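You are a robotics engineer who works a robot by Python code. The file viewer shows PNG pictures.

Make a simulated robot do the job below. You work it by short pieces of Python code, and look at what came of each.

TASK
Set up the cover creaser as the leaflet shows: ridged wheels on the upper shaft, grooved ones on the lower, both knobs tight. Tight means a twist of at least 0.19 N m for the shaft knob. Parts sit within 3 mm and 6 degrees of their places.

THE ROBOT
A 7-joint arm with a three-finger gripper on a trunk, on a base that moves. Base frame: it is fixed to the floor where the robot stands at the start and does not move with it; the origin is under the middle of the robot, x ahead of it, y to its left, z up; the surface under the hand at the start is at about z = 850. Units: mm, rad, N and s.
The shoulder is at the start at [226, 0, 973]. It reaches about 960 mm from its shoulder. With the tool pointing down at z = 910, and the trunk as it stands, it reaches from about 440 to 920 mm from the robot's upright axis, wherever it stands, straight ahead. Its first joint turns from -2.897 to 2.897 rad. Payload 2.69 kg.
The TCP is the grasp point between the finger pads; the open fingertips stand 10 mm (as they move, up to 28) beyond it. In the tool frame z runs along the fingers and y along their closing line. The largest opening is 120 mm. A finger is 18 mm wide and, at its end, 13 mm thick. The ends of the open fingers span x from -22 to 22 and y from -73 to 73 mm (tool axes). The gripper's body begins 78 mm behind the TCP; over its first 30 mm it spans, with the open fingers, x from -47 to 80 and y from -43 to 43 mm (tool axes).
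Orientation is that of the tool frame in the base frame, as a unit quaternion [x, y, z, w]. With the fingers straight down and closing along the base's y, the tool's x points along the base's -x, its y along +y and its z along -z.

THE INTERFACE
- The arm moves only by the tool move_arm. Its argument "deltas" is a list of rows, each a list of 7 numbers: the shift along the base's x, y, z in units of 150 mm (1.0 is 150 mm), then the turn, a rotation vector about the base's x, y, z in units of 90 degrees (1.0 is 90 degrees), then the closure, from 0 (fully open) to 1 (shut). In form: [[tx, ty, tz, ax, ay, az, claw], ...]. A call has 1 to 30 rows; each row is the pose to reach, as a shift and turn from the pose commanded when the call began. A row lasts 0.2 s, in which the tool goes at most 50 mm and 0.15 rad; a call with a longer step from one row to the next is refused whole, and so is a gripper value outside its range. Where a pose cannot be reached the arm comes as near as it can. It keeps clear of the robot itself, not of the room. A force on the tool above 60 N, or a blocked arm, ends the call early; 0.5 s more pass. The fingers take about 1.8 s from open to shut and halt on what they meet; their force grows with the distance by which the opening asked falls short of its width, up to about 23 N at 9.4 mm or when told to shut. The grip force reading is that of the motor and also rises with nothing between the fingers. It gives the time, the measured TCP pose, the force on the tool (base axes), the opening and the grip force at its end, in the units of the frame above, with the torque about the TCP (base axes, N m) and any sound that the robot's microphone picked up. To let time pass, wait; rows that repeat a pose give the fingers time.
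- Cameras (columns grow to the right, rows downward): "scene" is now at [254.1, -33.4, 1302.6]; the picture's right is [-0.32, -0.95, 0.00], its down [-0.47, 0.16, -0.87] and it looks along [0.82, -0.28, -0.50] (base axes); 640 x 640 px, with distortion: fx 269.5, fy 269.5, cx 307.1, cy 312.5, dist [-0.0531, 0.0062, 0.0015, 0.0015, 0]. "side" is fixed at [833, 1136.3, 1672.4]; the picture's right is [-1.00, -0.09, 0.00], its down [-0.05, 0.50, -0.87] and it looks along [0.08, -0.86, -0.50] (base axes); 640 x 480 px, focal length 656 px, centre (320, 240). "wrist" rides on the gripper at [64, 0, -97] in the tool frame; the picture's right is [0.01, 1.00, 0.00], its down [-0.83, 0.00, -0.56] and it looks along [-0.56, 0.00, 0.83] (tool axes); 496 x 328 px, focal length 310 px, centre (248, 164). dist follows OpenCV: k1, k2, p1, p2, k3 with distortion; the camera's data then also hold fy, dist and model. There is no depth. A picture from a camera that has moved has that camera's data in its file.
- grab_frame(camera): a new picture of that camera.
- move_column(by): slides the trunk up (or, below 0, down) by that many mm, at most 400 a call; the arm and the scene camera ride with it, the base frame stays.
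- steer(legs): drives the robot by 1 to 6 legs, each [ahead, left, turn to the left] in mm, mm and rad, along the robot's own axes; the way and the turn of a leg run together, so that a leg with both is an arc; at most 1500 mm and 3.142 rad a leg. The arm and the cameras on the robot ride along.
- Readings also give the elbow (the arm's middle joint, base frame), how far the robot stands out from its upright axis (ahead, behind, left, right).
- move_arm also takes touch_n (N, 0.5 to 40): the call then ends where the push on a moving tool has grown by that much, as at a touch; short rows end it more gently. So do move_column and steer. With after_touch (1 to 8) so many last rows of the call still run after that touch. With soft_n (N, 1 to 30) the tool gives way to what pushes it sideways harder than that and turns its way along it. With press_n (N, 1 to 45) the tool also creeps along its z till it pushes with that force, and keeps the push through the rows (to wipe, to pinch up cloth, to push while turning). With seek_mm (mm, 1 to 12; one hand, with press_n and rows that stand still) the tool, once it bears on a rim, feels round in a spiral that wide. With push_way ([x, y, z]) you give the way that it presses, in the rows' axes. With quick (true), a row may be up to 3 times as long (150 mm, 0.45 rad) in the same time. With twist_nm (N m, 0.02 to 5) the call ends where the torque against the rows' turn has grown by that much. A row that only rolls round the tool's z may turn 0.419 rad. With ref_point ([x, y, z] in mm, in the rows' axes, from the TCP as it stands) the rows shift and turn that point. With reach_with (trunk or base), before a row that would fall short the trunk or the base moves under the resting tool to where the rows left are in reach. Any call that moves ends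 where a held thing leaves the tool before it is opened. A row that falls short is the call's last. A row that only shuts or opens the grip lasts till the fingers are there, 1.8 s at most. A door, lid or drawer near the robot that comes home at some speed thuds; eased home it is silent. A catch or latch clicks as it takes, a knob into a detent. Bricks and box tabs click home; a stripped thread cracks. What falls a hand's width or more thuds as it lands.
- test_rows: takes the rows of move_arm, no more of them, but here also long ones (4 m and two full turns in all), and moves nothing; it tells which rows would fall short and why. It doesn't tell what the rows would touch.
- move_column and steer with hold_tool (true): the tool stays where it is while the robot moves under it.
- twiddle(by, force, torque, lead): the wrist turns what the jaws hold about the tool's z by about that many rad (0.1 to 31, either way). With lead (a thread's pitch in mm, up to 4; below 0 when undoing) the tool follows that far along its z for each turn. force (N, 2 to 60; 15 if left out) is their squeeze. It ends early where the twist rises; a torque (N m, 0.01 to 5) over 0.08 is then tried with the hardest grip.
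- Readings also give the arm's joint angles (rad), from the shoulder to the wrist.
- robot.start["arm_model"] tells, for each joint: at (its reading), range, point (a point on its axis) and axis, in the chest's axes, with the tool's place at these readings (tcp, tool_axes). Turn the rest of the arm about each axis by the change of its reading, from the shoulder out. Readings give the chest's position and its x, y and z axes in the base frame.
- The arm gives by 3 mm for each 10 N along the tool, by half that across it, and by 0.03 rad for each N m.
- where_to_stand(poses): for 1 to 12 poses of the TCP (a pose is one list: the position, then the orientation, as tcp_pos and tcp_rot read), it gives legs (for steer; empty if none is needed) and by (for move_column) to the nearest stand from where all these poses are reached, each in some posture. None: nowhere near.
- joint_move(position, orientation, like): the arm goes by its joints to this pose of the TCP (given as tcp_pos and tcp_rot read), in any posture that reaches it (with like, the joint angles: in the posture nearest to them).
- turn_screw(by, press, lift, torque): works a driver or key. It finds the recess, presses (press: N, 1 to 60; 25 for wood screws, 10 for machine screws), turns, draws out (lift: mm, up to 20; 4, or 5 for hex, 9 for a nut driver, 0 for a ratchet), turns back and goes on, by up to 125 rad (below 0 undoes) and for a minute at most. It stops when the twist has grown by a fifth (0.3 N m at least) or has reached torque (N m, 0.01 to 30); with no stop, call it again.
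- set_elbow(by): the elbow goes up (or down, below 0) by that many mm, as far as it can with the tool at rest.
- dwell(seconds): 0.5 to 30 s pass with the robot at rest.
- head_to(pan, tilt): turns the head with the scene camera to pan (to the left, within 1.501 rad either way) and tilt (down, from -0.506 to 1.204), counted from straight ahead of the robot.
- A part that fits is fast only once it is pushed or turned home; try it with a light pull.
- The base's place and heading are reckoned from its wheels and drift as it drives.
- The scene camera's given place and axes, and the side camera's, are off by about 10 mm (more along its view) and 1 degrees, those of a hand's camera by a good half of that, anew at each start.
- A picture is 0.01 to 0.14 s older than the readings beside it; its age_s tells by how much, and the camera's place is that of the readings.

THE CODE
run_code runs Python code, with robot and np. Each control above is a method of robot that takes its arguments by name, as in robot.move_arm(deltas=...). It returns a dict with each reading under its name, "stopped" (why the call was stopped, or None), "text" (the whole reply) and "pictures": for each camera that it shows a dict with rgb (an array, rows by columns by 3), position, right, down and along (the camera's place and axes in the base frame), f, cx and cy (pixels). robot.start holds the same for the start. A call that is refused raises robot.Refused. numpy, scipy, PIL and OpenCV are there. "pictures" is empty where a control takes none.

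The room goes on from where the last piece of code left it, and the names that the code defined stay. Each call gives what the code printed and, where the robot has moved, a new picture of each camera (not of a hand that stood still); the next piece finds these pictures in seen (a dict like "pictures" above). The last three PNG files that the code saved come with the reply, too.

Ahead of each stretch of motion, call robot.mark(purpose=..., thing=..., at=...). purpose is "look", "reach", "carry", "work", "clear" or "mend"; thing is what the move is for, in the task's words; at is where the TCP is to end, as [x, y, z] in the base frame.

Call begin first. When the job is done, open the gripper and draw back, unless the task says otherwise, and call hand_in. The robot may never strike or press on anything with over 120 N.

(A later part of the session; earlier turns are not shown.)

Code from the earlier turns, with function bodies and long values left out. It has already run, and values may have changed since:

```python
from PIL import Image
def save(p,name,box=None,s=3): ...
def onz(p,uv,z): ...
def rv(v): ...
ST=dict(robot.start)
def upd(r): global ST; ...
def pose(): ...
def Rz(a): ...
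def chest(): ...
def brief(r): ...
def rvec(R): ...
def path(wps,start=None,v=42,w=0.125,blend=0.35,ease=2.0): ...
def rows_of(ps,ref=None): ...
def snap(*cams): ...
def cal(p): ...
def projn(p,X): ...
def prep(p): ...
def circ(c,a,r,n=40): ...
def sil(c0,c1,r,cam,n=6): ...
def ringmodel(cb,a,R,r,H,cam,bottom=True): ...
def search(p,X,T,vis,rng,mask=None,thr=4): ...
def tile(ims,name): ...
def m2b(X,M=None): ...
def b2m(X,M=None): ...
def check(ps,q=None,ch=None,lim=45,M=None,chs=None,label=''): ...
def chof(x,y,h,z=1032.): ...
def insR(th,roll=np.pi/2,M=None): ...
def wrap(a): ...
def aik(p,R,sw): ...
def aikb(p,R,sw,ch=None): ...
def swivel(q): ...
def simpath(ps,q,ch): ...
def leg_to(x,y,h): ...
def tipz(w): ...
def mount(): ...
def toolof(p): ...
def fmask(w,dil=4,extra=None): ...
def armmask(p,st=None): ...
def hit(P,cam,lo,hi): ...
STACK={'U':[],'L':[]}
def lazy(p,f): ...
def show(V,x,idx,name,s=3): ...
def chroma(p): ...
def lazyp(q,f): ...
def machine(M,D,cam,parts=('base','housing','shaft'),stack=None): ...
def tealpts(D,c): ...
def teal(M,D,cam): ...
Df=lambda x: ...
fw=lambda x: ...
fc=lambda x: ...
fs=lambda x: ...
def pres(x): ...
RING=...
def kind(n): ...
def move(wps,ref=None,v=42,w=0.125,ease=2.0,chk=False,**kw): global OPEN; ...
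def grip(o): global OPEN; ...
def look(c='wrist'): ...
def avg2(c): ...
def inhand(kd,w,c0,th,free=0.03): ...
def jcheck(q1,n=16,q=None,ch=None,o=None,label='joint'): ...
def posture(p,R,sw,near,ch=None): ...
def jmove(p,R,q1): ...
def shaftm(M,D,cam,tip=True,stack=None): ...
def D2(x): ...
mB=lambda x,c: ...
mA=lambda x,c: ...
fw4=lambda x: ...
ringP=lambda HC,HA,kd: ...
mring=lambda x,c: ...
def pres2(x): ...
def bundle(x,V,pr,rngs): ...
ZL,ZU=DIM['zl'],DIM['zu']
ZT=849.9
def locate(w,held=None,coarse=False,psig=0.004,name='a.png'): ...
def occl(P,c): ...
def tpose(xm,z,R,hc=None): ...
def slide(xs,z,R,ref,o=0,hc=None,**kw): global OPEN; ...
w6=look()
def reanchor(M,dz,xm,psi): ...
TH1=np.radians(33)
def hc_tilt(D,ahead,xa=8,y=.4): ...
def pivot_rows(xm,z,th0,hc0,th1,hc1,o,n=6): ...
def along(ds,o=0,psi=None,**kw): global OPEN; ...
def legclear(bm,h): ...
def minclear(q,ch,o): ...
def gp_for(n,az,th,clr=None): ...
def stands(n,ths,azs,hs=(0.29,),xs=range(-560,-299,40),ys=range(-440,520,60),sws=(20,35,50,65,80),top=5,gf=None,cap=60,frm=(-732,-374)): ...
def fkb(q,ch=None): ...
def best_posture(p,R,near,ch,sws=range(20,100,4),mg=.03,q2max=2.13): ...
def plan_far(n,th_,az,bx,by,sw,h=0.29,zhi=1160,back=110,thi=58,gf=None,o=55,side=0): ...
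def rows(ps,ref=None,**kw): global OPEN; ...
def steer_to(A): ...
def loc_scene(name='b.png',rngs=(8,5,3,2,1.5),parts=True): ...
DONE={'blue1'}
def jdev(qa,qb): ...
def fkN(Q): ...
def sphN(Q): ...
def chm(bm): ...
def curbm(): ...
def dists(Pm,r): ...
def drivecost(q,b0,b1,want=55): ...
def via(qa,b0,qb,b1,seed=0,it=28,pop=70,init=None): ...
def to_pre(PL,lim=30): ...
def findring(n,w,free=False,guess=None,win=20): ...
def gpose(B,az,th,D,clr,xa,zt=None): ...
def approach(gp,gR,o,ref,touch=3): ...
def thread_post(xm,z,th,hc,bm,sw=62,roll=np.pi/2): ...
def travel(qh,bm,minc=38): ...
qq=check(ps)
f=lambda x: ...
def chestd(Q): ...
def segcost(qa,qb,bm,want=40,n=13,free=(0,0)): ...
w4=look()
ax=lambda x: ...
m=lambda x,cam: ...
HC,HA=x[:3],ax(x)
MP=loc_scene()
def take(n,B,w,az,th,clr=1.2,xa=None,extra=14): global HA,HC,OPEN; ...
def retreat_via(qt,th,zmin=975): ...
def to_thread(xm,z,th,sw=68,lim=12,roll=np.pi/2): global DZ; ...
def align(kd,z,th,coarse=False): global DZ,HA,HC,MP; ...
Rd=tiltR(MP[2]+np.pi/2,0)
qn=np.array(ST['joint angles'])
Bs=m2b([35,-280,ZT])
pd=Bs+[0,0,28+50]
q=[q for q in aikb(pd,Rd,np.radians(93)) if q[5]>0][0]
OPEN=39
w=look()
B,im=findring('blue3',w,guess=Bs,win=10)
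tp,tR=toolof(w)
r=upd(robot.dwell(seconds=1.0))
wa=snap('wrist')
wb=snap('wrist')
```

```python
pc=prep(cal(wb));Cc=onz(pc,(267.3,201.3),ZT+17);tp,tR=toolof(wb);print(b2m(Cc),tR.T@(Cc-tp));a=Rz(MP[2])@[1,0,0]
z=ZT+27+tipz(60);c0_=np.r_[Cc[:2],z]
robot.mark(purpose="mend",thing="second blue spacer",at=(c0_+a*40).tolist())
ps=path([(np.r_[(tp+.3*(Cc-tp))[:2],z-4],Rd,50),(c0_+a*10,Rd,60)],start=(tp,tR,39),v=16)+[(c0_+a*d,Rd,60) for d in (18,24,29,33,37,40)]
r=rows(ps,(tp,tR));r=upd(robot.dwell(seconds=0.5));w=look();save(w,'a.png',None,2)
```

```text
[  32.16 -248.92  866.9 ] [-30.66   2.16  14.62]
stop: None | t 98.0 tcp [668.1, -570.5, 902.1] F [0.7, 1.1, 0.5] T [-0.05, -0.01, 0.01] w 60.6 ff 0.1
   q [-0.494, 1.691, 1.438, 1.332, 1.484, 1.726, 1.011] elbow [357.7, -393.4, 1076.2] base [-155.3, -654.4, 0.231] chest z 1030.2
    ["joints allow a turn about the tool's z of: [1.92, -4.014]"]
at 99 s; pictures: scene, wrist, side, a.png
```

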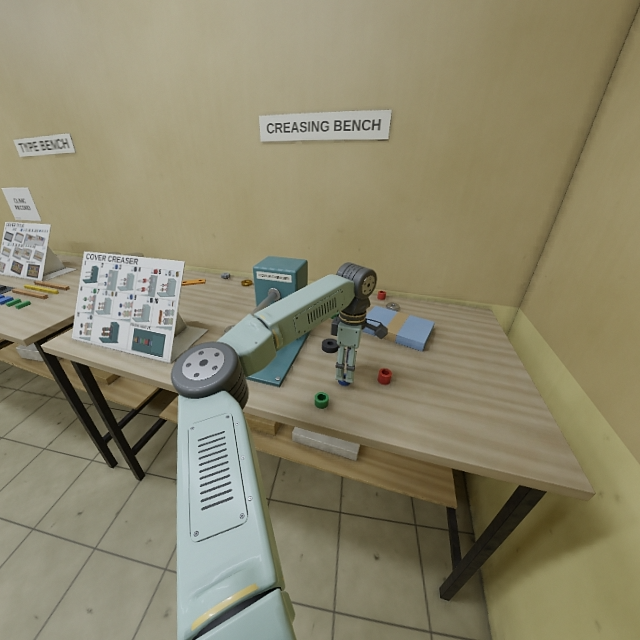

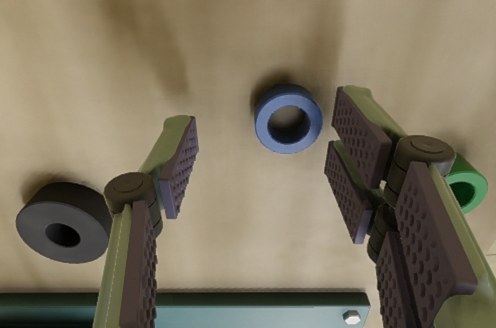

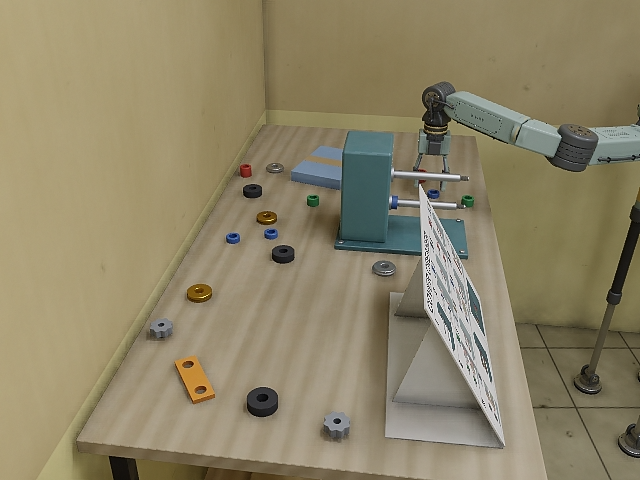

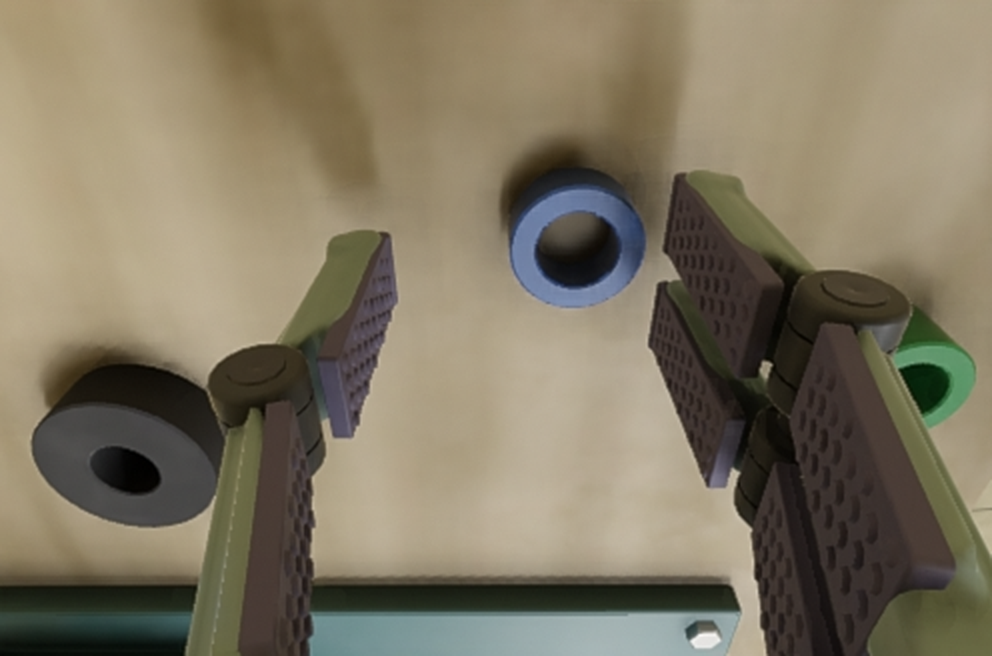

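```python
STACK['L']=[(14,17)]
def take(n,B,w,az,th,clr=1.2,xa=None,extra=14,short=4.5):
    global HC,HA,OPEN,GO
    kd=kind(n);D=2*RING[kd][0];xa=6*th if xa is None else xa;gp,gR=gpose(B,az,th,D,clr,xa,B[2]);ref=toolof(w);GO=0 if short is None else D-short
    ps=path([(gp+[0,0,14],gR,D+extra),(gp,gR,D+extra)],start=(*ref,OPEN),v=18);r=rows(ps+[(gp,gR,GO)],ref)
    w=look();c0=gR.T@(B-gp);HC,HA,im=inhand(kd,w,c0,th,free=.01);DONE.add(n);return w,im
B,im=findring('blue3',w,guess=m2b([58,-249,0]),win=12)
th=0.;w,im=take('blue3',B,w,MP[2]+np.pi/2,th,clr=2.5);ims=[im]
p,R=pose();r=move([(p+[0,0,25],R,GO)],v=8)
w=look();HC2,HA2,im=inhand('blue',w,HC,th,free=.01);ims.append(im);tile(ims,'a.png')
```

```text
fit n 89 med|r| 0.20 inl 0.90
blue3 at [ 655.36 -568.07   16.92   10.51   12.74  849.25] shift [2.42 2.03]
stop: None | t 100.4 tcp [655.0, -568.8, 879.3] F [0.3, -0.2, -0.1] T [0.01, 0.0, -0.02] w 33.2 ff 7.1
   q [-0.539, 1.662, 1.456, 1.415, 1.501, 1.695, 0.979] elbow [348.6, -379.8, 1068.1] base [-155.3, -654.4, 0.231] chest z 1030.2
    ["joints allow a turn about the tool's z of: [1.92, -4.014]"]
  fit n 70 med|r| 0.18 inl 0.76
in hand [ 0.156  0.339 30.282] d [ 0.156  0.339 -0.218] tilt [-0.385 -0.054]
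stop: None | t 101.9 tcp [655.5, -567.7, 906.0] F [0.7, -0.8, -0.1] T [-0.01, -0.01, -0.01] w 33.2 ff 7.8
   q [-0.531, 1.696, 1.429, 1.391, 1.473, 1.728, 0.986] elbow [349.9, -383.6, 1077.5] base [-155.3, -654.4, 0.231] chest z 1030.2
    ["joints allow a turn about the tool's z of: [1.92, -4.014]"]
  fit n 70 med|r| 0.28 inl 0.67
in hand [-0.075  0.346 30.754] d [-0.232  0.008  0.472] tilt [0.081 0.532]
at 102 s; pictures: scene, wrist, side, a.png
```

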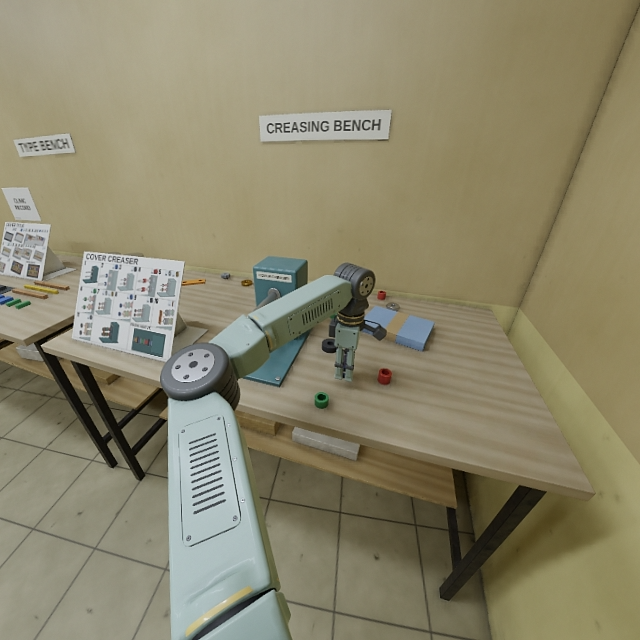

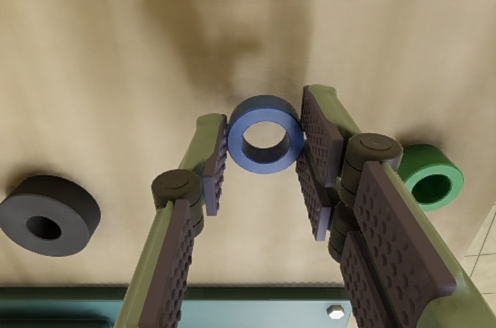

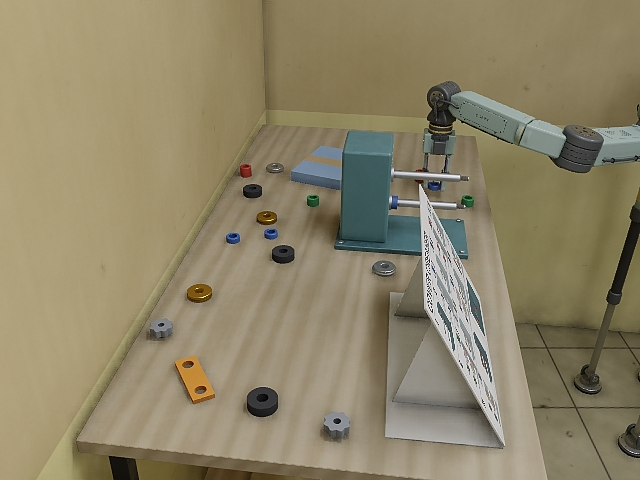

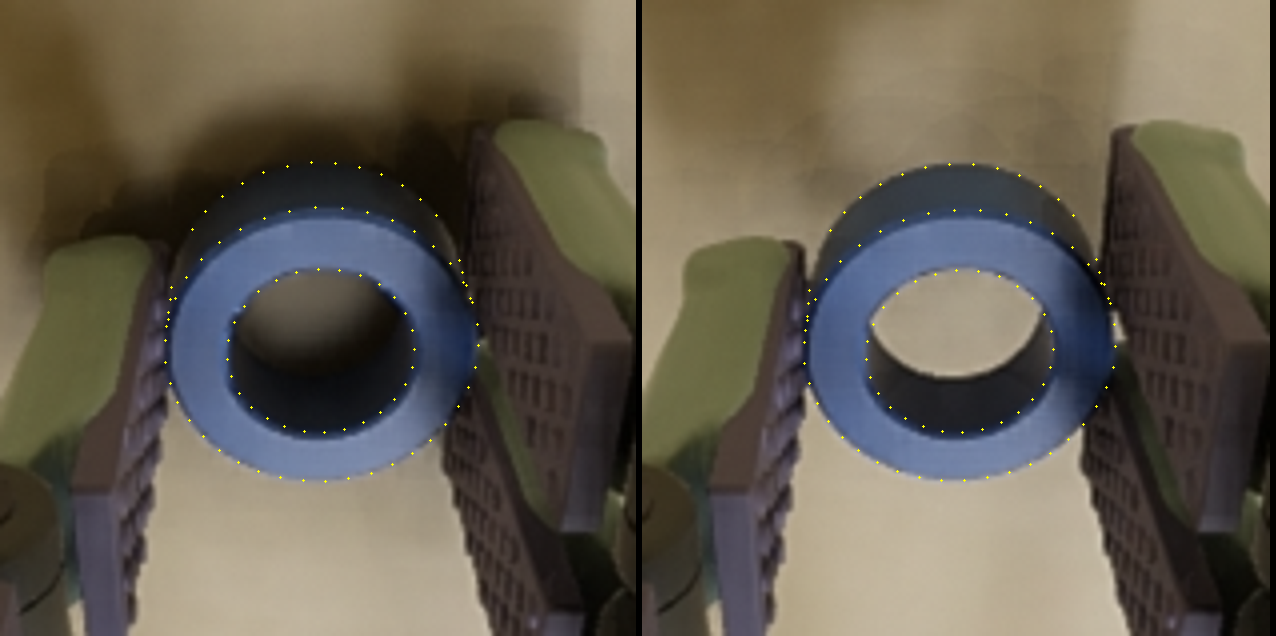

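```python
HC=np.array([0.05,0.34,30.4])
def retreat_via(qt,th,zmin=975,lift=65):
    p,R=pose();Rt=fkb(qt)[1];pm=b2m(p);best=None
    for vx in (-20,20,60):
      for vy in (-170,-230,-290):
        for vz in (zmin,zmin+60):
          for u in (.2,.4):
            Rv=rv(u*rvec(Rt@R.T))@R;v=m2b([vx,vy,vz]);wp=[(p+[0,0,lift]+.15*(v-p)*[1,1,0],R,OPEN),(v,Rv,OPEN)];ps=path(wp);qs,em=simpath(ps,np.array(ST['joint angles']),chest())
            c,info=segcost(qs[-1],qt,curbm(),free=(0,1),n=21);c+=em+np.linalg.norm(v-p)/400+u*.3
            if best is None or c<best[0]: best=(c,info,(vx,vy,vz,u),ps)
    print('retreat',best[:3]);return best[3]
def held_ok(kd,th,tol=1.2):
    w=look();hc,ha,im=inhand(kd,w,HC,th,free=.02);p=prep(cal(w));tp,tR=toolof(w)
    X,T,v=ringmodel(tp+tR@HC,tR@HA,*RING[kd],p['position']);e,n,ok,wg=search(p,X,T,v,2,fmask(w['width'],2));good=(ok&(np.abs(((projn(p,X)-e)*n).sum(1))<1.2)).sum()
    print('held: edge points',good);return np.linalg.norm(hc-HC)<tol and good>35,im
robot.mark(purpose="carry",thing="second blue spacer",at=(m2b([-48,0,ZU])-insR(th)@HC).tolist())
qt=thread_post(-48,ZU,th,HC,curbm(),68);ps=retreat_via(qt,th,lift=35);check(ps);r=rows(ps)
ok,im=held_ok('blue',th);tile([im],'b.png')
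if ok: r=to_thread(-48,ZU,th);w=align('blue',ZU,th)
```

```text
retreat (np.float64(2.9959901497825068), (12, 21, 20, 267, 11), (-20, -230, 975, 0.4))
 n 8 err 0.0 q [-1.03  1.66  1.23  2.17  1.78  1.39  0.69] margin [1.83 0.43 1.15 0.4  1.08 0.25 2.02] maxstep 0.17 elbow [ 208. -274. 1075.] {}
stop: stopped in row 5: the held thing left the tool; the commanded pose is now the measured one | t 103.3 tcp [622.7, -559.1, 950.2] F [0.7, 0.1, 0.6] T [0.0, 0.02, 0.03] w 29.1 ff 0.1
   q [-0.726, 1.78, 1.37, 1.684, 1.47, 1.599, 0.874] elbow [296.4, -336.7, 1111.4] base [-155.1, -654.5, 0.231] chest z 1029.4
    ["joints allow a turn about the tool's z of: [2.094, -3.84]", 'stopped in row 5: the held thing left the tool; the commanded pose is now the measured one']
  fit n 12 med|r| 0.24 inl 0.67
in hand [ 0.343  1.918 30.269] d [ 0.293  1.578 -0.131] tilt [ 0.408 -0.238]
held: edge points 5
at 103 s; pictures: scene, wrist, side, b.png
```

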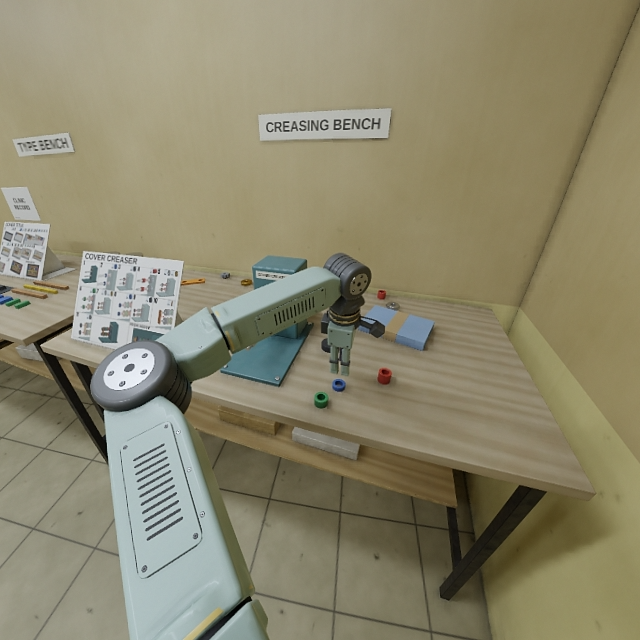

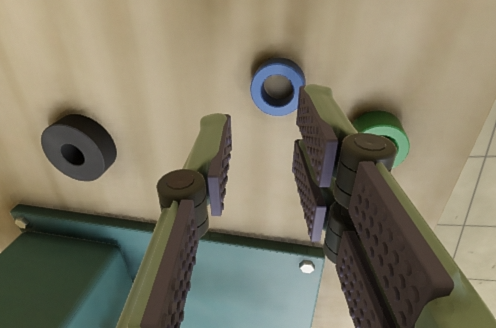

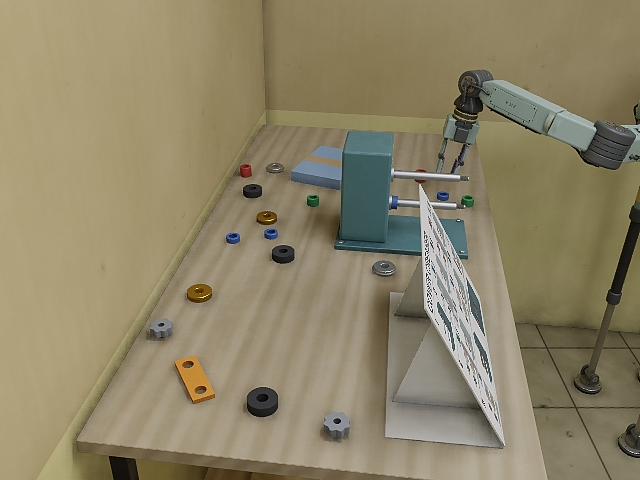

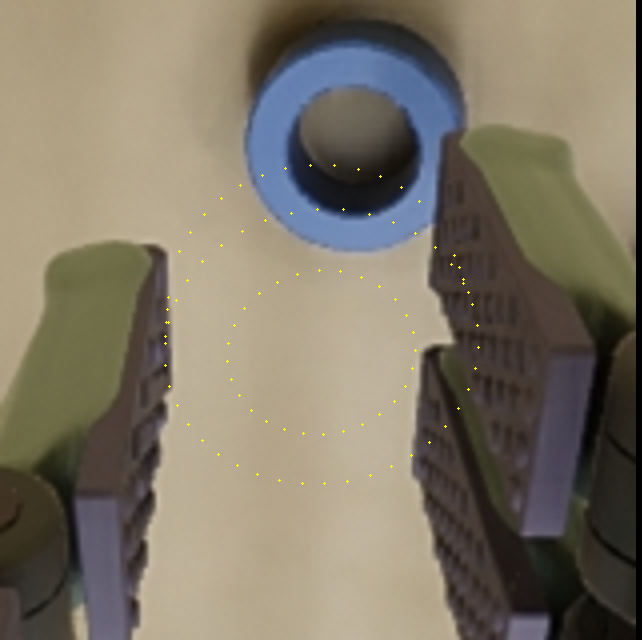

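```python
w=look();pc=prep(cal(w));g=onz(pc,(277.5,88),ZT+13);B,im=findring('blue3',w,guess=g,win=6);print(b2m(B))
robot.mark(purpose="mend",thing="second blue spacer",at=(B+[0,0,32]).tolist())
th=np.radians(8);az=MP[2]+np.pi/2;gp,gR=gpose(B,az,th,33.9,1.5,.7,B[2]);ref=toolof(w)
ps=path([(gp+[0,0,22],gR,50),(gp,gR,48)],start=(*ref,OPEN),v=18);r=rows(ps+[(gp,gR,0)],ref);GO=0
w=look();HC,HA,im=inhand('blue',w,gR.T@(B-gp),th,free=.01);ims=[im]
for k in range(2):
    r=upd(robot.dwell(seconds=1.5));print(r['width'],r['finger_force'],r['ft_force']);w=look();hc,ha,im=inhand('blue',w,HC,th,free=.02);ims.append(im)
tile(ims,'a.png')
```

```text
fit n 77 med|r| 0.22 inl 0.95
blue3 at [ 629.44 -555.54   16.92   10.4    12.77  849.45] shift [0.54 2.07]
[  33.67 -235.87  849.45]
stop: None | t 105.8 tcp [626.7, -558.8, 882.9] F [-0.6, 0.0, 0.6] T [0.01, -0.04, -0.01] w 33.1 ff 23.0
   q [-0.574, 1.759, 1.545, 1.548, 1.492, 1.691, 0.894] elbow [338.8, -371.7, 1100.2] base [-155.3, -654.4, 0.231] chest z 1029.1
    ["joints allow a turn about the tool's z of: [2.094, -4.014]"]
  fit n 73 med|r| 0.23 inl 0.89
in hand [ 3.2   -0.133 32.392] d [ 1.879 -0.133 -0.029] tilt [-0.344  0.243]
33.1 23.1 [0.0, 0.5, 0.5]
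  fit n 71 med|r| 0.19 inl 0.87
in hand [ 3.247 -0.106 32.328] d [ 0.047  0.027 -0.064] tilt [-0.438  0.292]
33.1 23.1 [-1.2, -0.2, 0.3]
  fit n 72 med|r| 0.20 inl 0.92
in hand [ 3.257 -0.11  32.303] d [ 0.057  0.022 -0.089] tilt [-0.504  0.292]
at 109 s; pictures: scene, wrist, side, a.png
```

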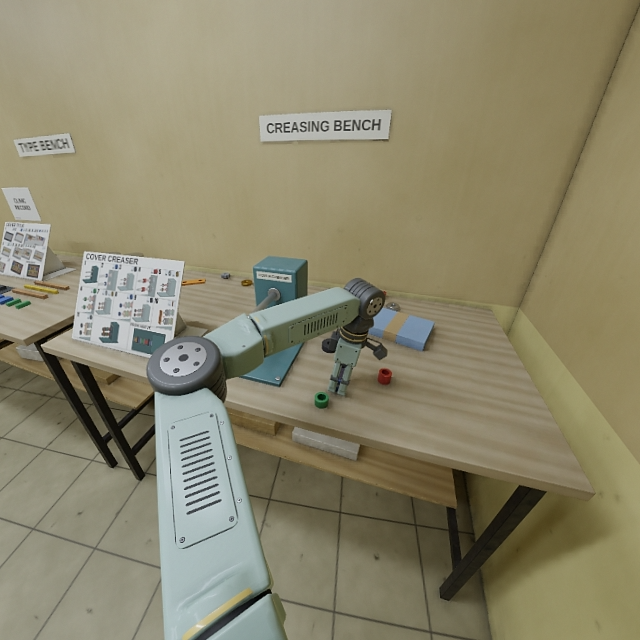

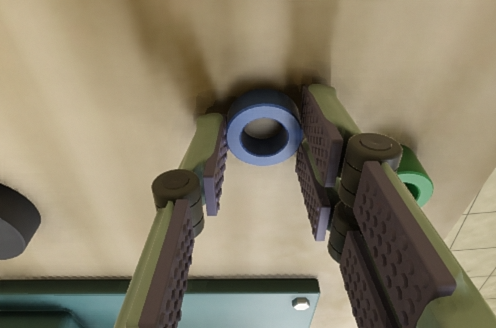

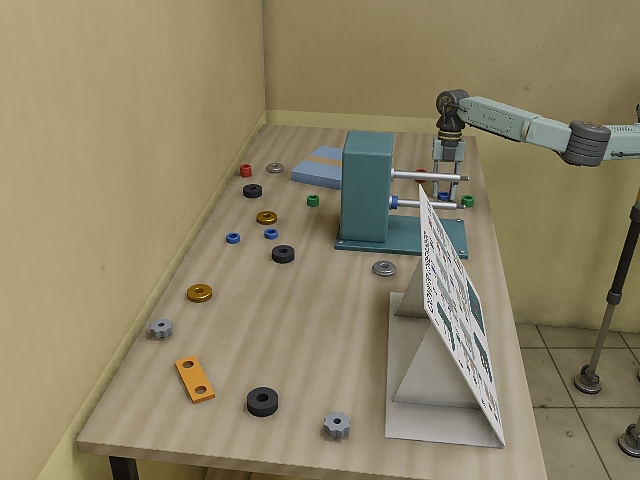

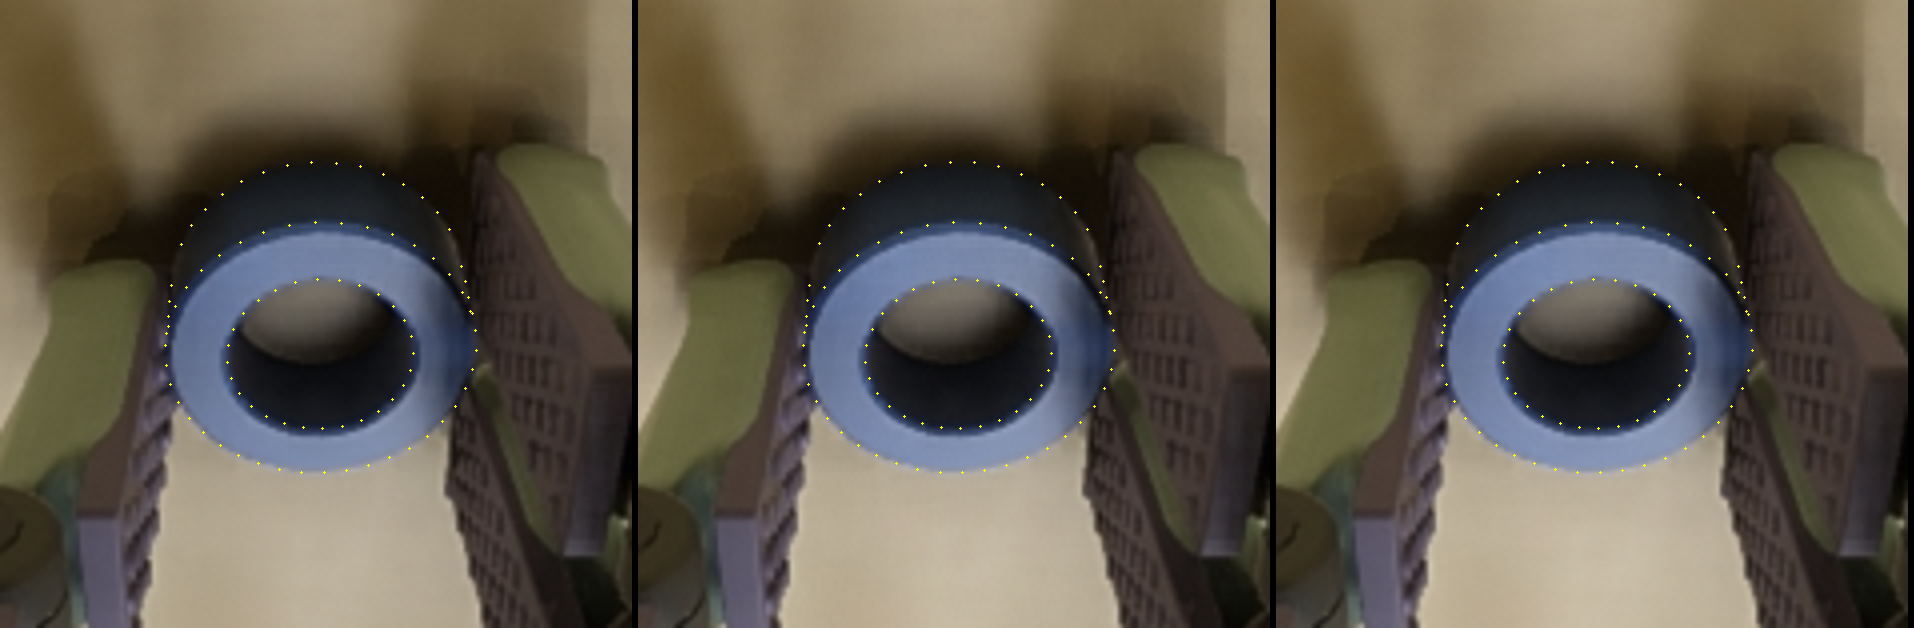

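```python
HC=hc;qt=thread_post(-45,ZU,th,HC,curbm(),68);Rt=fkb(qt)[1];p,R=pose()
robot.mark(purpose="carry",thing="second blue spacer",at=fkb(qt)[0].tolist())
Rv=rv(.3*rvec(Rt@R.T))@R
ps=path([(p+[0,0,45],R,0),(m2b([-5,-235,950]),Rv,0)],v=18,w=.06,ease=3);check(ps);r=rows(ps)
ok,im=held_ok('blue',th);tile([im],'a.png')
qn=np.array(ST['joint angles']);print(segcost(qn,qt,curbm(),free=(1,1),n=25))
for sw in (68,80,90):
    q_=thread_post(-45,ZU,th,HC,curbm(),sw);print(sw,q_,segcost(qn,q_,curbm(),free=(1,1),n=25))
ps=path([(m2b([-40,-150,1000]),rv(.6*rvec(Rt@Rv.T))@Rv,0),(fkb(qt)[0],Rt,0)],v=22,w=.07);qq=check(ps);print(np.degrees(swivel(qq)));print(robot.test_rows(deltas=rows_of(ps))['text'])
```

```text
n 14 err 0.0 q [-0.89  1.81  1.37  2.04  1.72  1.46  0.63] margin [1.97 0.34 1.03 0.52 1.15 0.27 2.09] maxstep 0.07 elbow [ 249. -305. 1123.] {}
stop: None | t 112.1 tcp [591.9, -552.0, 949.9] F [0.0, -0.8, -0.3] T [0.01, -0.04, -0.05] w 33.1 ff 22.8
   q [-0.892, 1.801, 1.356, 2.046, 1.724, 1.464, 0.634] elbow [250.1, -305.3, 1116.3] base [-155.3, -654.4, 0.231] chest z 1030.2
    ["joints allow a turn about the tool's z of: [2.269, -3.84]"]
  fit n 70 med|r| 0.42 inl 0.77
in hand [ 3.262 -0.254 32.289] d [ 0.005 -0.144 -0.014] tilt [-0.343  3.297]
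held: edge points 54
(np.float64(3.691204625227652), (10, 39, 27, 335, 10))
68 [-1.729  1.905  1.766  2.294  0.628 -0.503  2.314] (np.float64(3.691204625227652), (10, 39, 27, 335, 10))
80 [-1.758  1.716  1.673  2.294  0.37  -0.41   2.696] (np.float64(3.9323027958172094), (12, 52, 28, 377, 30))
Traceback (most recent call last):
  File "code62", line 9, in <module>
    q_=thread_post(-45,ZU,th,HC,curbm(),sw);print(sw,q_,segcost(qn,q_,curbm(),free=(1,1),n=25))
                                                        ~~~~~~~^^^^^^^^^^^^^^^^^^^^^^^^^^^^^^^
  File "code44", line 4, in segcost
    c,info=_segcost(qa,qb,bm,want,n,free);Q=qa+(qb-qa)*np.linspace(0,1,7)[:,None];d=chestd(Q[1:] if free[0] else Q).min()
           ~~~~~~~~^^^^^^^^^^^^^^^^^^^^^^
  File "code34", line 22, in segcost
    Q=qa+(qb-qa)*np.linspace(0,1,n)[:,None];P,r,tp=sphN(Q);cp,cR=chm(bm);d=dists(P@cR.T+cp,r)
          ~~^~~
TypeError: unsupported operand type(s) for -: 'NoneType' and 'float'
at 112 s; pictures: scene, wrist, side, a.png
```

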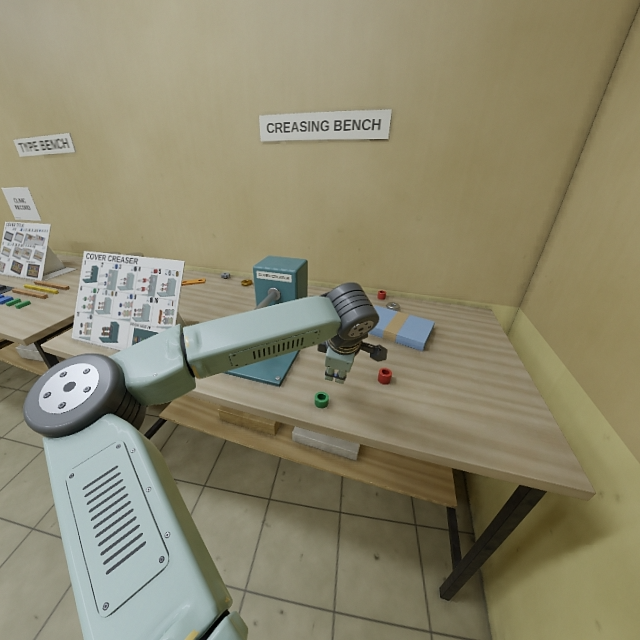

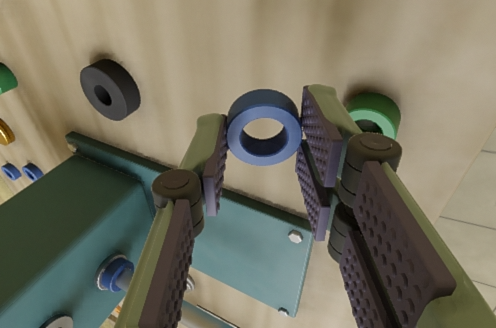

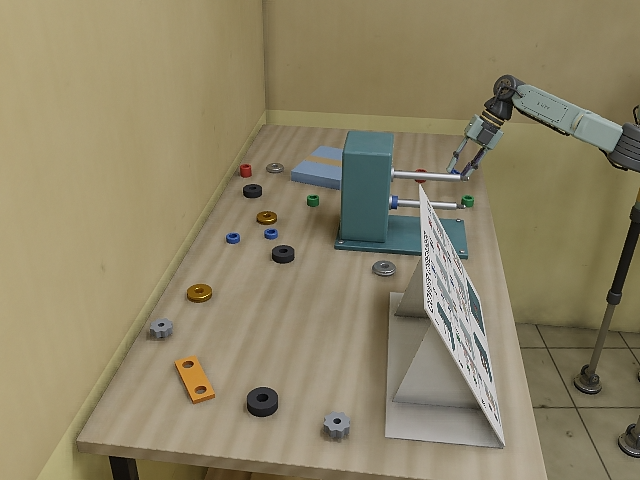

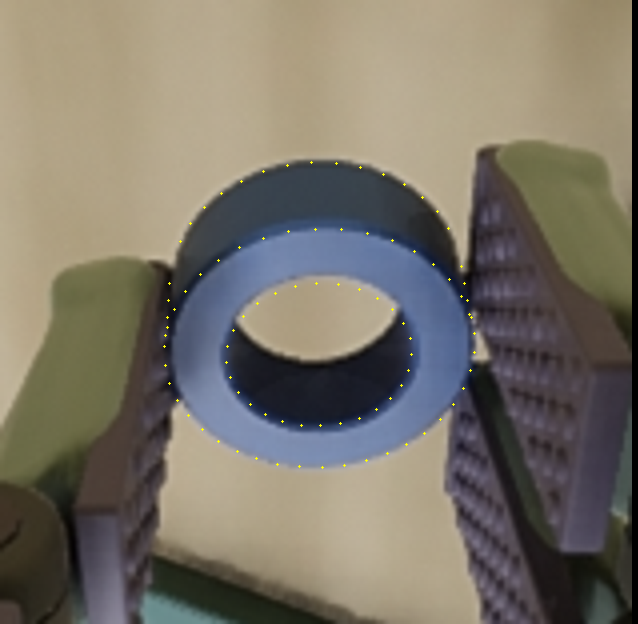

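```python
def ringmodel(cb,a,R,r,H,cam,bottom=True):
    """silhouette edges only; cb and H are those of the ring less its 1 mm bevels"""
    a=np.array(a,float);a=a/np.linalg.norm(a);ct=cb+a*H;D=np.linalg.norm(cam-cb)
    P1,T1,N1=circ(ct,a,R,48);P2,T2,N2=circ(ct,a,r,32);P3,T3,N3=circ(cb,a,R,48);P4,T4=sil(cb,ct,R,cam,4);P5,T5,N5=circ(cb,a,r,32)
    f=lambda P,N:((cam-P)*N).sum(1)/D
    d=cam-P5;Q=P5+d*(H/(d@a))[:,None]-ct;thru=np.linalg.norm(Q,axis=1)<r-.7
    d=P2-cam;v2=f(P2,N2)>0.05
    return np.r_[P1,P2,P3,P4,P5],np.r_[T1,T2,T3,T4,T5],np.r_[f(P1,N1)<-.03,v2,f(P3,N3)>.05,np.ones(8,bool),thru]
RING['blue']=(16.95,10.1,12.1)
w=look();hc,ha,im=inhand('blue',w,HC,th,free=.05);ims=[im];hc2,ha2,im=inhand('blue',w6 if 0 else w4 if 0 else w,hc,th,free=.05);tile(ims,'a.png')
p,R=pose()
for roll in (90,120,150):
  Rt=insR(th,np.radians(roll));pt=m2b([-45,0,ZU])-Rt@HC
  for via_,u in (([-45,-150,1000],.5),([-45,-150,1000],.8),([-45,-170,1060],.8)):
    ps=path([(m2b(via_),rv(u*rvec(Rt@R.T))@R,0),(pt,Rt,0)],v=22,w=.07);qq=check(ps,label=str((roll,via_,u)));print('   sw',np.degrees(swivel(qq)).round(),robot.test_rows(deltas=rows_of(ps[:30]))['text'][:150])
```

```text
fit n 66 med|r| 0.10 inl 0.98
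in hand [ 2.644 -0.169 32.999] d [-0.613 -0.058  0.696] tilt [-0.082 -0.451]
  fit n 66 med|r| 0.09 inl 0.98
in hand [ 2.601 -0.166 33.081] d [-0.043  0.003  0.082] tilt [-0.067 -0.504]
(90, [-45, -150, 1000], 0.5) n 18 err 0.1 q [-1.77  1.19  1.43  2.31  2.54  0.48  0.87] margin [1.09 0.37 1.14 0.13 0.32 0.55 2.14] maxstep 0.10 elbow [ -40. -285.  900.] {}
   sw 113.0 every row is in reach
(90, [-45, -150, 1000], 0.8) n 22 err 0.1 q [-1.79  1.32  1.49  2.31  2.72  0.41  0.6 ] margin [1.08 0.37 1.07 0.05 0.13 0.55 2.37] maxstep 0.09 elbow [ -51. -274.  942.] {}
   sw 105.0 every row is in reach
(90, [-45, -170, 1060], 0.8) n 23 err 0.1 q [-1.78  1.28  1.47  2.31  2.66  0.43  0.69] margin [1.08 0.37 1.09 0.05 0.2  0.55 2.32] maxstep 0.09 elbow [ -48. -277.  929.] {}
   sw 108.0 every row is in reach
(120, [-45, -150, 1000], 0.5) n 20 err 0.1 q [-1.8   1.27  1.52  2.3   2.86  0.34  1.04] margin [1.07 0.37 1.04 0.1  0.   0.55 1.96] maxstep 0.11 elbow [ -52. -279.  926.] {}
   sw 107.0 every row is in reach
(120, [-45, -150, 1000], 0.8) n 23 err 0.1 q [-1.8   1.27  1.52  2.3   2.86  0.34  1.04] margin [1.07 0.37 1.04 0.03 0.   0.55 1.96] maxstep 0.21 elbow [ -52. -279.  926.] {}
   sw 107.0 every row is in reach
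(120, [-45, -170, 1060], 0.8) n 24 err 0.1 q [-1.8   1.27  1.52  2.3   2.86  0.34  1.04] margin [1.07 0.36 1.04 0.03 0.   0.55 1.96] maxstep 0.09 elbow [ -52. -279.  926.] {}
   sw 107.0 every row is in reach
(150, [-45, -150, 1000], 0.5) n 24 err 0.1 q [-1.81  1.24  1.53  2.26  2.86  0.23  1.6 ] margin [1.06 0.34 1.03 0.07 0.   0.55 1.4 ] maxstep 0.18 elbow [ -53. -284.  913.] {}
   sw 108.0 every row is in reach
(150, [-45, -150, 1000], 0.8) n 26 err 0.1 q [-1.8   1.17  1.5   2.26  2.63  0.25  1.87] margin [1.06 0.34 1.02 0.02 0.   0.55 1.14] maxstep 0.58 elbow [ -48. -291.  891.] {}
   sw 113.0 every row is in reach
(150, [-45, -170, 1060], 0.8) n 27 err 0.1 q [-1.81  1.24  1.53  2.26  2.86  0.23  1.6 ] margin [1.06 0.31 1.03 0.01 0.   0.55 1.4 ] maxstep 0.22 elbow [ -53. -284.  913.] {}
   sw 108.0 every row is in reach
at 112 s; pictures: scene, wrist, side, a.png
```

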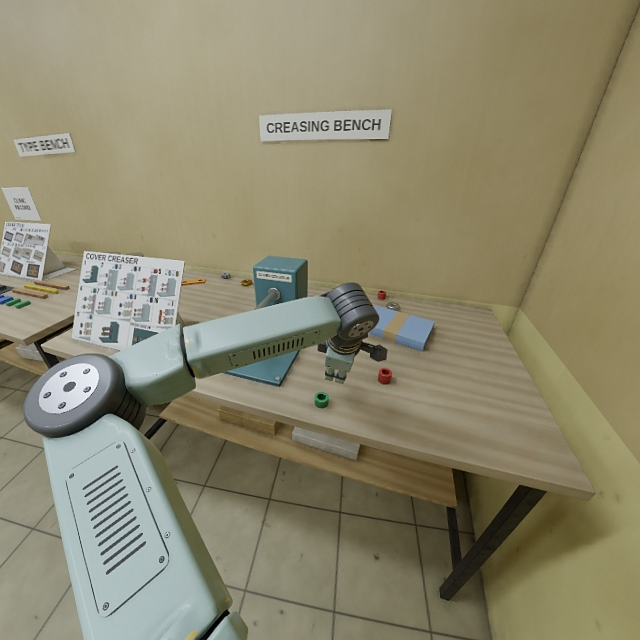

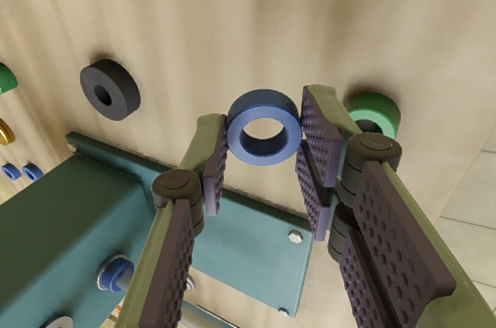

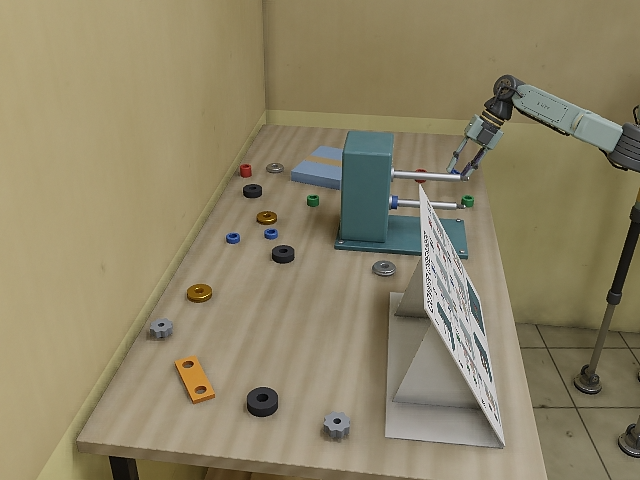

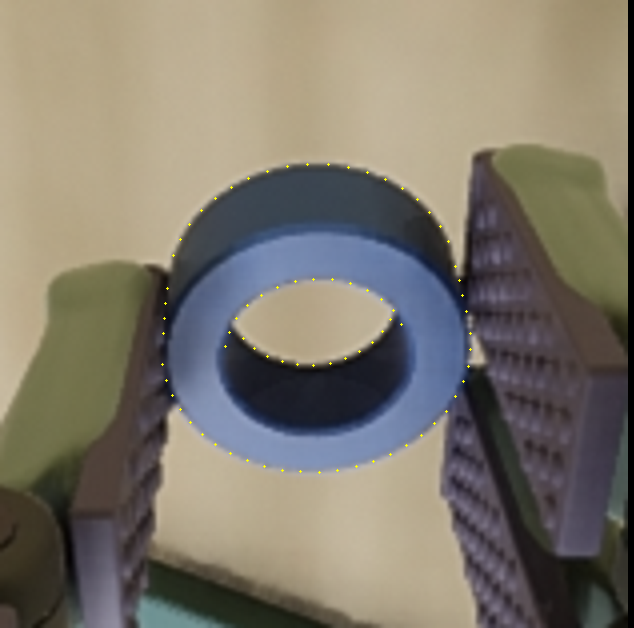

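```python
HC=hc2
r=to_thread(-45,ZU,th,lim=9);ok,im=held_ok('blue',th);tile([im],'b.png')
if ok: w=align('blue',ZU,th)
```

```text
to thread [-1.76  1.91  1.76  2.31  0.64 -0.5   2.31] (18, 39, 27, 332, 9)
Traceback (most recent call last):
  File "code64", line 3, in <module>
    r=to_thread(-45,ZU,th,lim=9);ok,im=held_ok('blue',th);tile([im],'b.png')
  File "code50", line 20, in to_thread
    return jmove(p,R,q)
  File "code22", line 3, in jmove
    r=upd(robot.joint_move(position=[float(v) for v in p],orientation=quat(R),like=[float(v) for v in q1]));brief(r);return r
          ~~~~~~~~~~~~~~~~^^^^^^^^^^^^^^^^^^^^^^^^^^^^^^^^^^^^^^^^^^^^^^^^^^^^^^^^^^^^^^^^^^^^^^^^^^^^^^^^
Refused: it found no way there; nothing moved
at 112 s; pictures: scene, wrist, side
```

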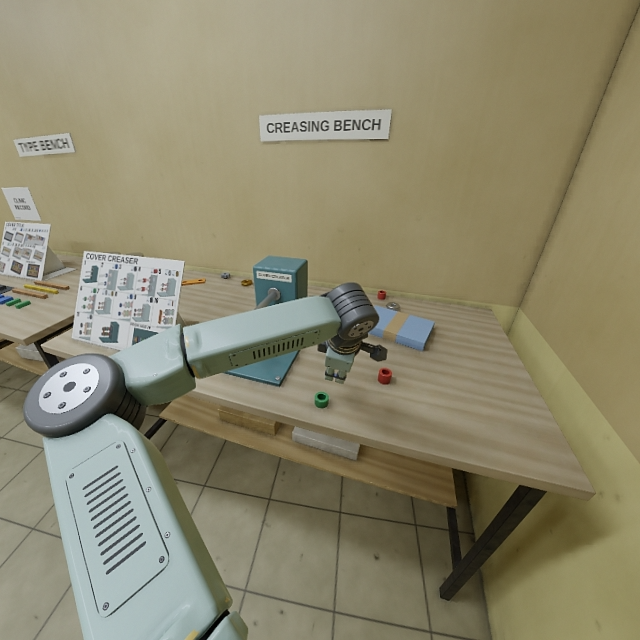

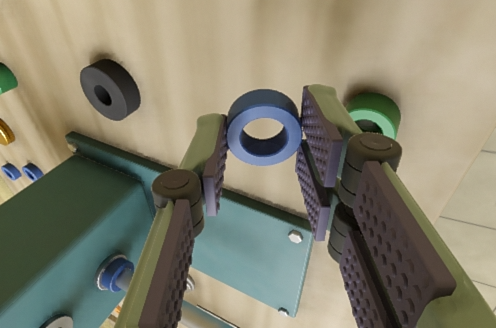

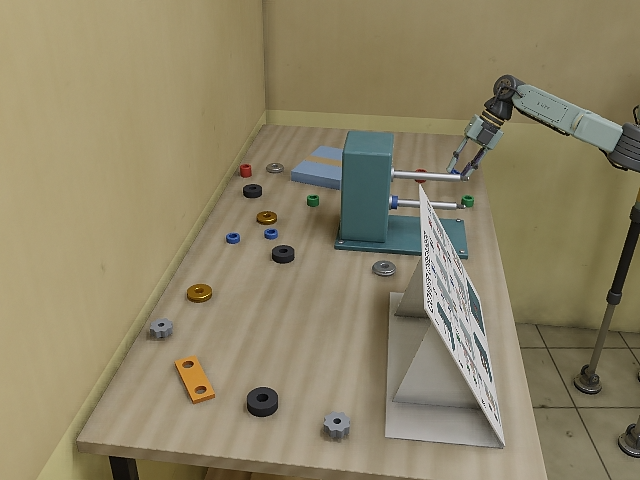

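```python
p,R=pose();Rt=insR(th);qt=thread_post(-48,ZU,th,HC,curbm(),72)
ps=path([(m2b([-50,-150,1010]),rv(.5*rvec(Rt@R.T))@R,0)],v=20,w=.07,ease=3);qq=check(ps);print(segcost(qq,qt,curbm(),free=(1,1),n=25))
r=rows(ps);ok,im=held_ok('blue',th);ims=[im]
if ok:
    r=to_thread(-48,ZU,th,sw=72);ok,im=held_ok('blue',th);ims.append(im)
    if ok: w=align('blue',ZU,th)
tile(ims,'b.png')
```

```text
n 11 err 0.1 q [-1.37  1.61  1.24  2.41  2.16  1.17  0.6 ] margin [1.5  0.37 1.21 0.15 0.71 0.55 2.37] maxstep 0.06 elbow [  92. -244. 1054.] {}
(np.float64(2.81867964414707), (19, 85, 43, 339, 18))
stop: None | t 114.8 tcp [549.2, -464.9, 1009.1] F [-0.4, 1.0, 0.0] T [0.0, -0.01, 0.04] w 33.1 ff 23.2
   q [-1.363, 1.611, 1.239, 2.414, 2.157, 1.173, 0.6] elbow [92.2, -243.9, 1053.4] base [-155.3, -654.4, 0.231] chest z 1030.2
    ["joints allow a turn about the tool's z of: [1.222, -4.363]"]
  fit n 66 med|r| 0.12 inl 0.95
in hand [ 2.951 -0.233 32.588] d [ 0.35  -0.068 -0.493] tilt [-0.574 -0.472]
held: edge points 62
to thread [-1.778  1.846  1.727  2.32   0.571 -0.459  2.415] (26, 85, 44, 336, 17)
Traceback (most recent call last):
  File "code65", line 6, in <module>
    r=to_thread(-48,ZU,th,sw=72);ok,im=held_ok('blue',th);ims.append(im)
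  File "code50", line 20, in to_thread
    return jmove(p,R,q)
  File "code22", line 3, in jmove
    r=upd(robot.joint_move(position=[float(v) for v in p],orientation=quat(R),like=[float(v) for v in q1]));brief(r);return r
          ~~~~~~~~~~~~~~~~^^^^^^^^^^^^^^^^^^^^^^^^^^^^^^^^^^^^^^^^^^^^^^^^^^^^^^^^^^^^^^^^^^^^^^^^^^^^^^^^
Refused: it found no way there; nothing moved
at 115 s; pictures: scene, wrist, side
```

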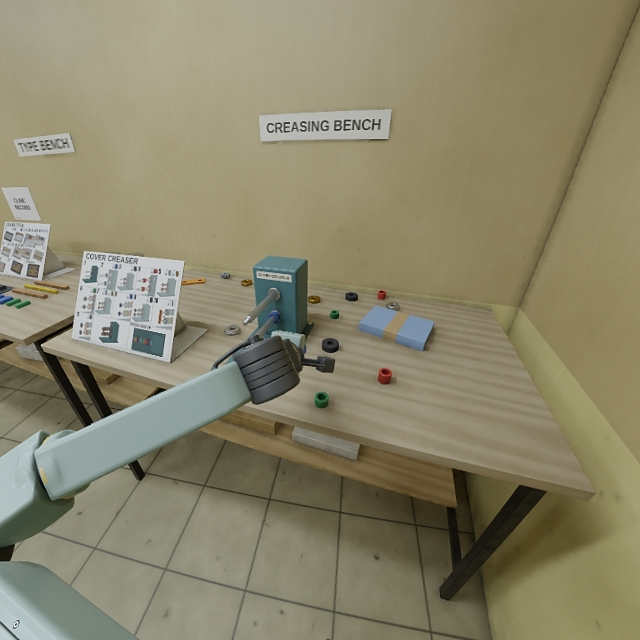

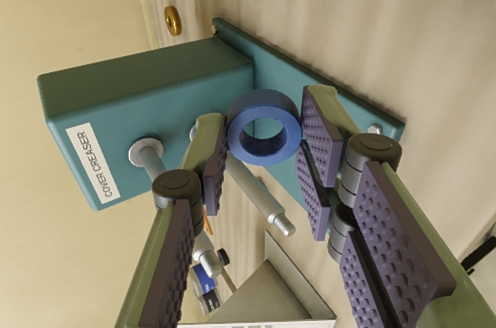

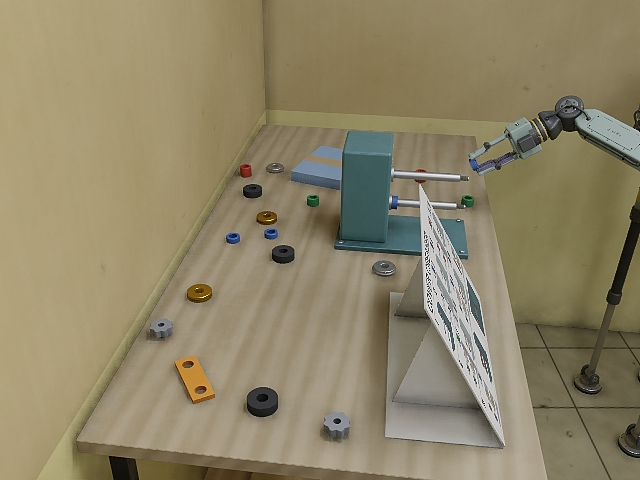

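```python
p,R=pose();HC1=hc_tilt(34,7.3)
def seq(p,R,z,th,hc,roll,roll2=None,xp=80,xe=175,hc1=None):
    roll=np.radians(roll);roll2=roll if roll2 is None else np.radians(roll2);hc1=HC1 if hc1 is None else hc1
    Rt=insR(th,roll);R1=insR(TH1,roll2);a=path([(tpose(-45,z,Rt,hc),Rt,0)],start=(p,R,0),v=22,w=.07)
    b_=path([(tpose(xp,z,Rt,hc),Rt,34),(tpose(xp,z,R1,hc1),R1,44),(tpose(xe,z,R1,hc1),R1,34)],start=a[-1],v=25,w=.08,blend=0.01);return a,b_
for roll in (90,60,45,30,0):
    a_,b_=seq(p,R,ZU,th,HC,roll);q=check(a_,label='roll %d carry'%roll,lim=30);print('  sw',np.degrees(swivel(q)).round());check(b_,q,lim=20,label='   thread')
```

```text
roll 90 carry n 10 err 0.0 q [-1.77  1.17  1.42  2.31  2.52  0.49  0.89] margin [1.09 0.57 1.15 0.12 0.34 0.85 2.12] maxstep 0.10 elbow [ -39. -286.  896.] {}
  sw 114.0
   thread n 17 err 339.9 q [ 0.8   1.25 -1.45  1.79  2.86  0.67  3.  ] margin [1.11 0.91 1.02 0.26 0.   0.96 0.  ] maxstep 1.52 elbow [ 376. -760.  920.] {('shaftU', 'knuckle'): (-7, 9), ('shaftL', 'knuckle'): (-17, 9), ('table', 'flange'): (-19, 10)}
roll 60 carry n 13 err 0.1 q [-1.72  1.07  1.3   2.3   2.28  0.64  0.64] margin [1.14 0.57 1.27 0.14 0.57 0.85 2.37] maxstep 0.05 elbow [ -20. -294.  867.] {}
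  sw 122.0
   thread n 17 err 0.1 q [-0.9   1.25  1.13  1.77  2.84  1.2   0.22] margin [1.16 0.91 1.27 0.27 0.02 0.71 2.37] maxstep 0.12 elbow [ 246. -305.  931.] {('shaftU', 'knuckle'): (5, 4), ('shaftU', 'box'): (7, 14)}
roll 45 carry n 16 err 0.0 q [-1.69  1.03  1.24  2.29  2.18  0.72  0.49] margin [1.17 0.57 1.32 0.14 0.65 0.85 2.4 ] maxstep 0.05 elbow [  -8. -298.  854.] {}
  sw 126.0
   thread n 17 err 0.1 q [-0.92  1.33  1.12  1.72  2.6   1.19  0.08] margin [1.19 0.84 1.33 0.29 0.26 0.72 2.52] maxstep 0.11 elbow [ 243. -295.  959.] {('shaftU', 'knuckle'): (5, 4), ('shaftU', 'box'): (7, 14)}
roll 30 carry n 19 err 0.0 q [-1.66  0.99  1.18  2.27  2.1   0.78  0.33] margin [1.2  0.57 1.32 0.15 0.7  0.84 2.41] maxstep 0.04 elbow [   2. -302.  843.] {}
  sw 129.0
   thread n 17 err 0.1 q [-0.94  1.38  1.1   1.65  2.37  1.15 -0.03] margin [1.22 0.78 1.39 0.31 0.5  0.76 2.68] maxstep 0.10 elbow [ 238. -289.  979.] {('shaftU', 'knuckle'): (5, 4), ('shaftU', 'box'): (8, 16)}
roll 0 carry n 26 err 0.1 q [-1.61  0.92  1.09  2.22  1.95  0.86 -0.02] margin [1.25 0.57 1.32 0.15 0.7  0.84 2.41] maxstep 0.04 elbow [  19. -309.  827.] {}
  sw 135.0
   thread n 17 err 0.1 q [-0.96  1.42  1.06  1.48  1.92  1.07 -0.14] margin [1.27 0.74 1.48 0.35 0.74 0.85 2.8 ] maxstep 0.08 elbow [ 231. -283.  994.] {('shaftU', 'knuckle'): (5, 4), ('shaftU', 'box'): (8, 16)}
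at 115 s; pictures: none, as the robot has not moved
```

```python
ROLL=np.radians(45);a_,b_=seq(p,R,ZU,th,HC,45);print(robot.test_rows(deltas=rows_of(a_))['text'])
r=rows(a_);ok,im=held_ok('blue',th);tile([im],'b.png')
if ok: w=align('blue',ZU,th)
```

```text
every row is in reach
stop: None | t 118.4 tcp [532.4, -313.3, 1023.0] F [0.4, 0.0, -0.3] T [-0.01, -0.01, 0.01] w 33.1 ff 22.4
   q [-1.674, 1.021, 1.222, 2.286, 2.189, 0.735, 0.485] elbow [-4.0, -298.1, 850.4] base [-155.3, -654.4, 0.231] chest z 1030.2
    ["joints allow a turn about the tool's z of: [3.491, -4.014]"]
  fit n 67 med|r| 0.20 inl 0.97
in hand [ 2.514 -0.103 33.56 ] d [-0.087  0.063  0.479] tilt [ 0.056 -0.79 ]
held: edge points 63
  fit n 67 med|r| 0.16 inl 0.97
in hand [ 2.535 -0.103 33.533] d [-0.066  0.062  0.453] tilt [ 0.02  -0.684]
  fit n 80 med|r| 0.30 inl 0.84
machine [ 603.686 -320.492   -0.062    2.639] change [-6.279 -2.411 -0.002]
ring face [-35.335   2.806  -0.848]
at 118 s; pictures: scene, wrist, side, b.png, a.png
```

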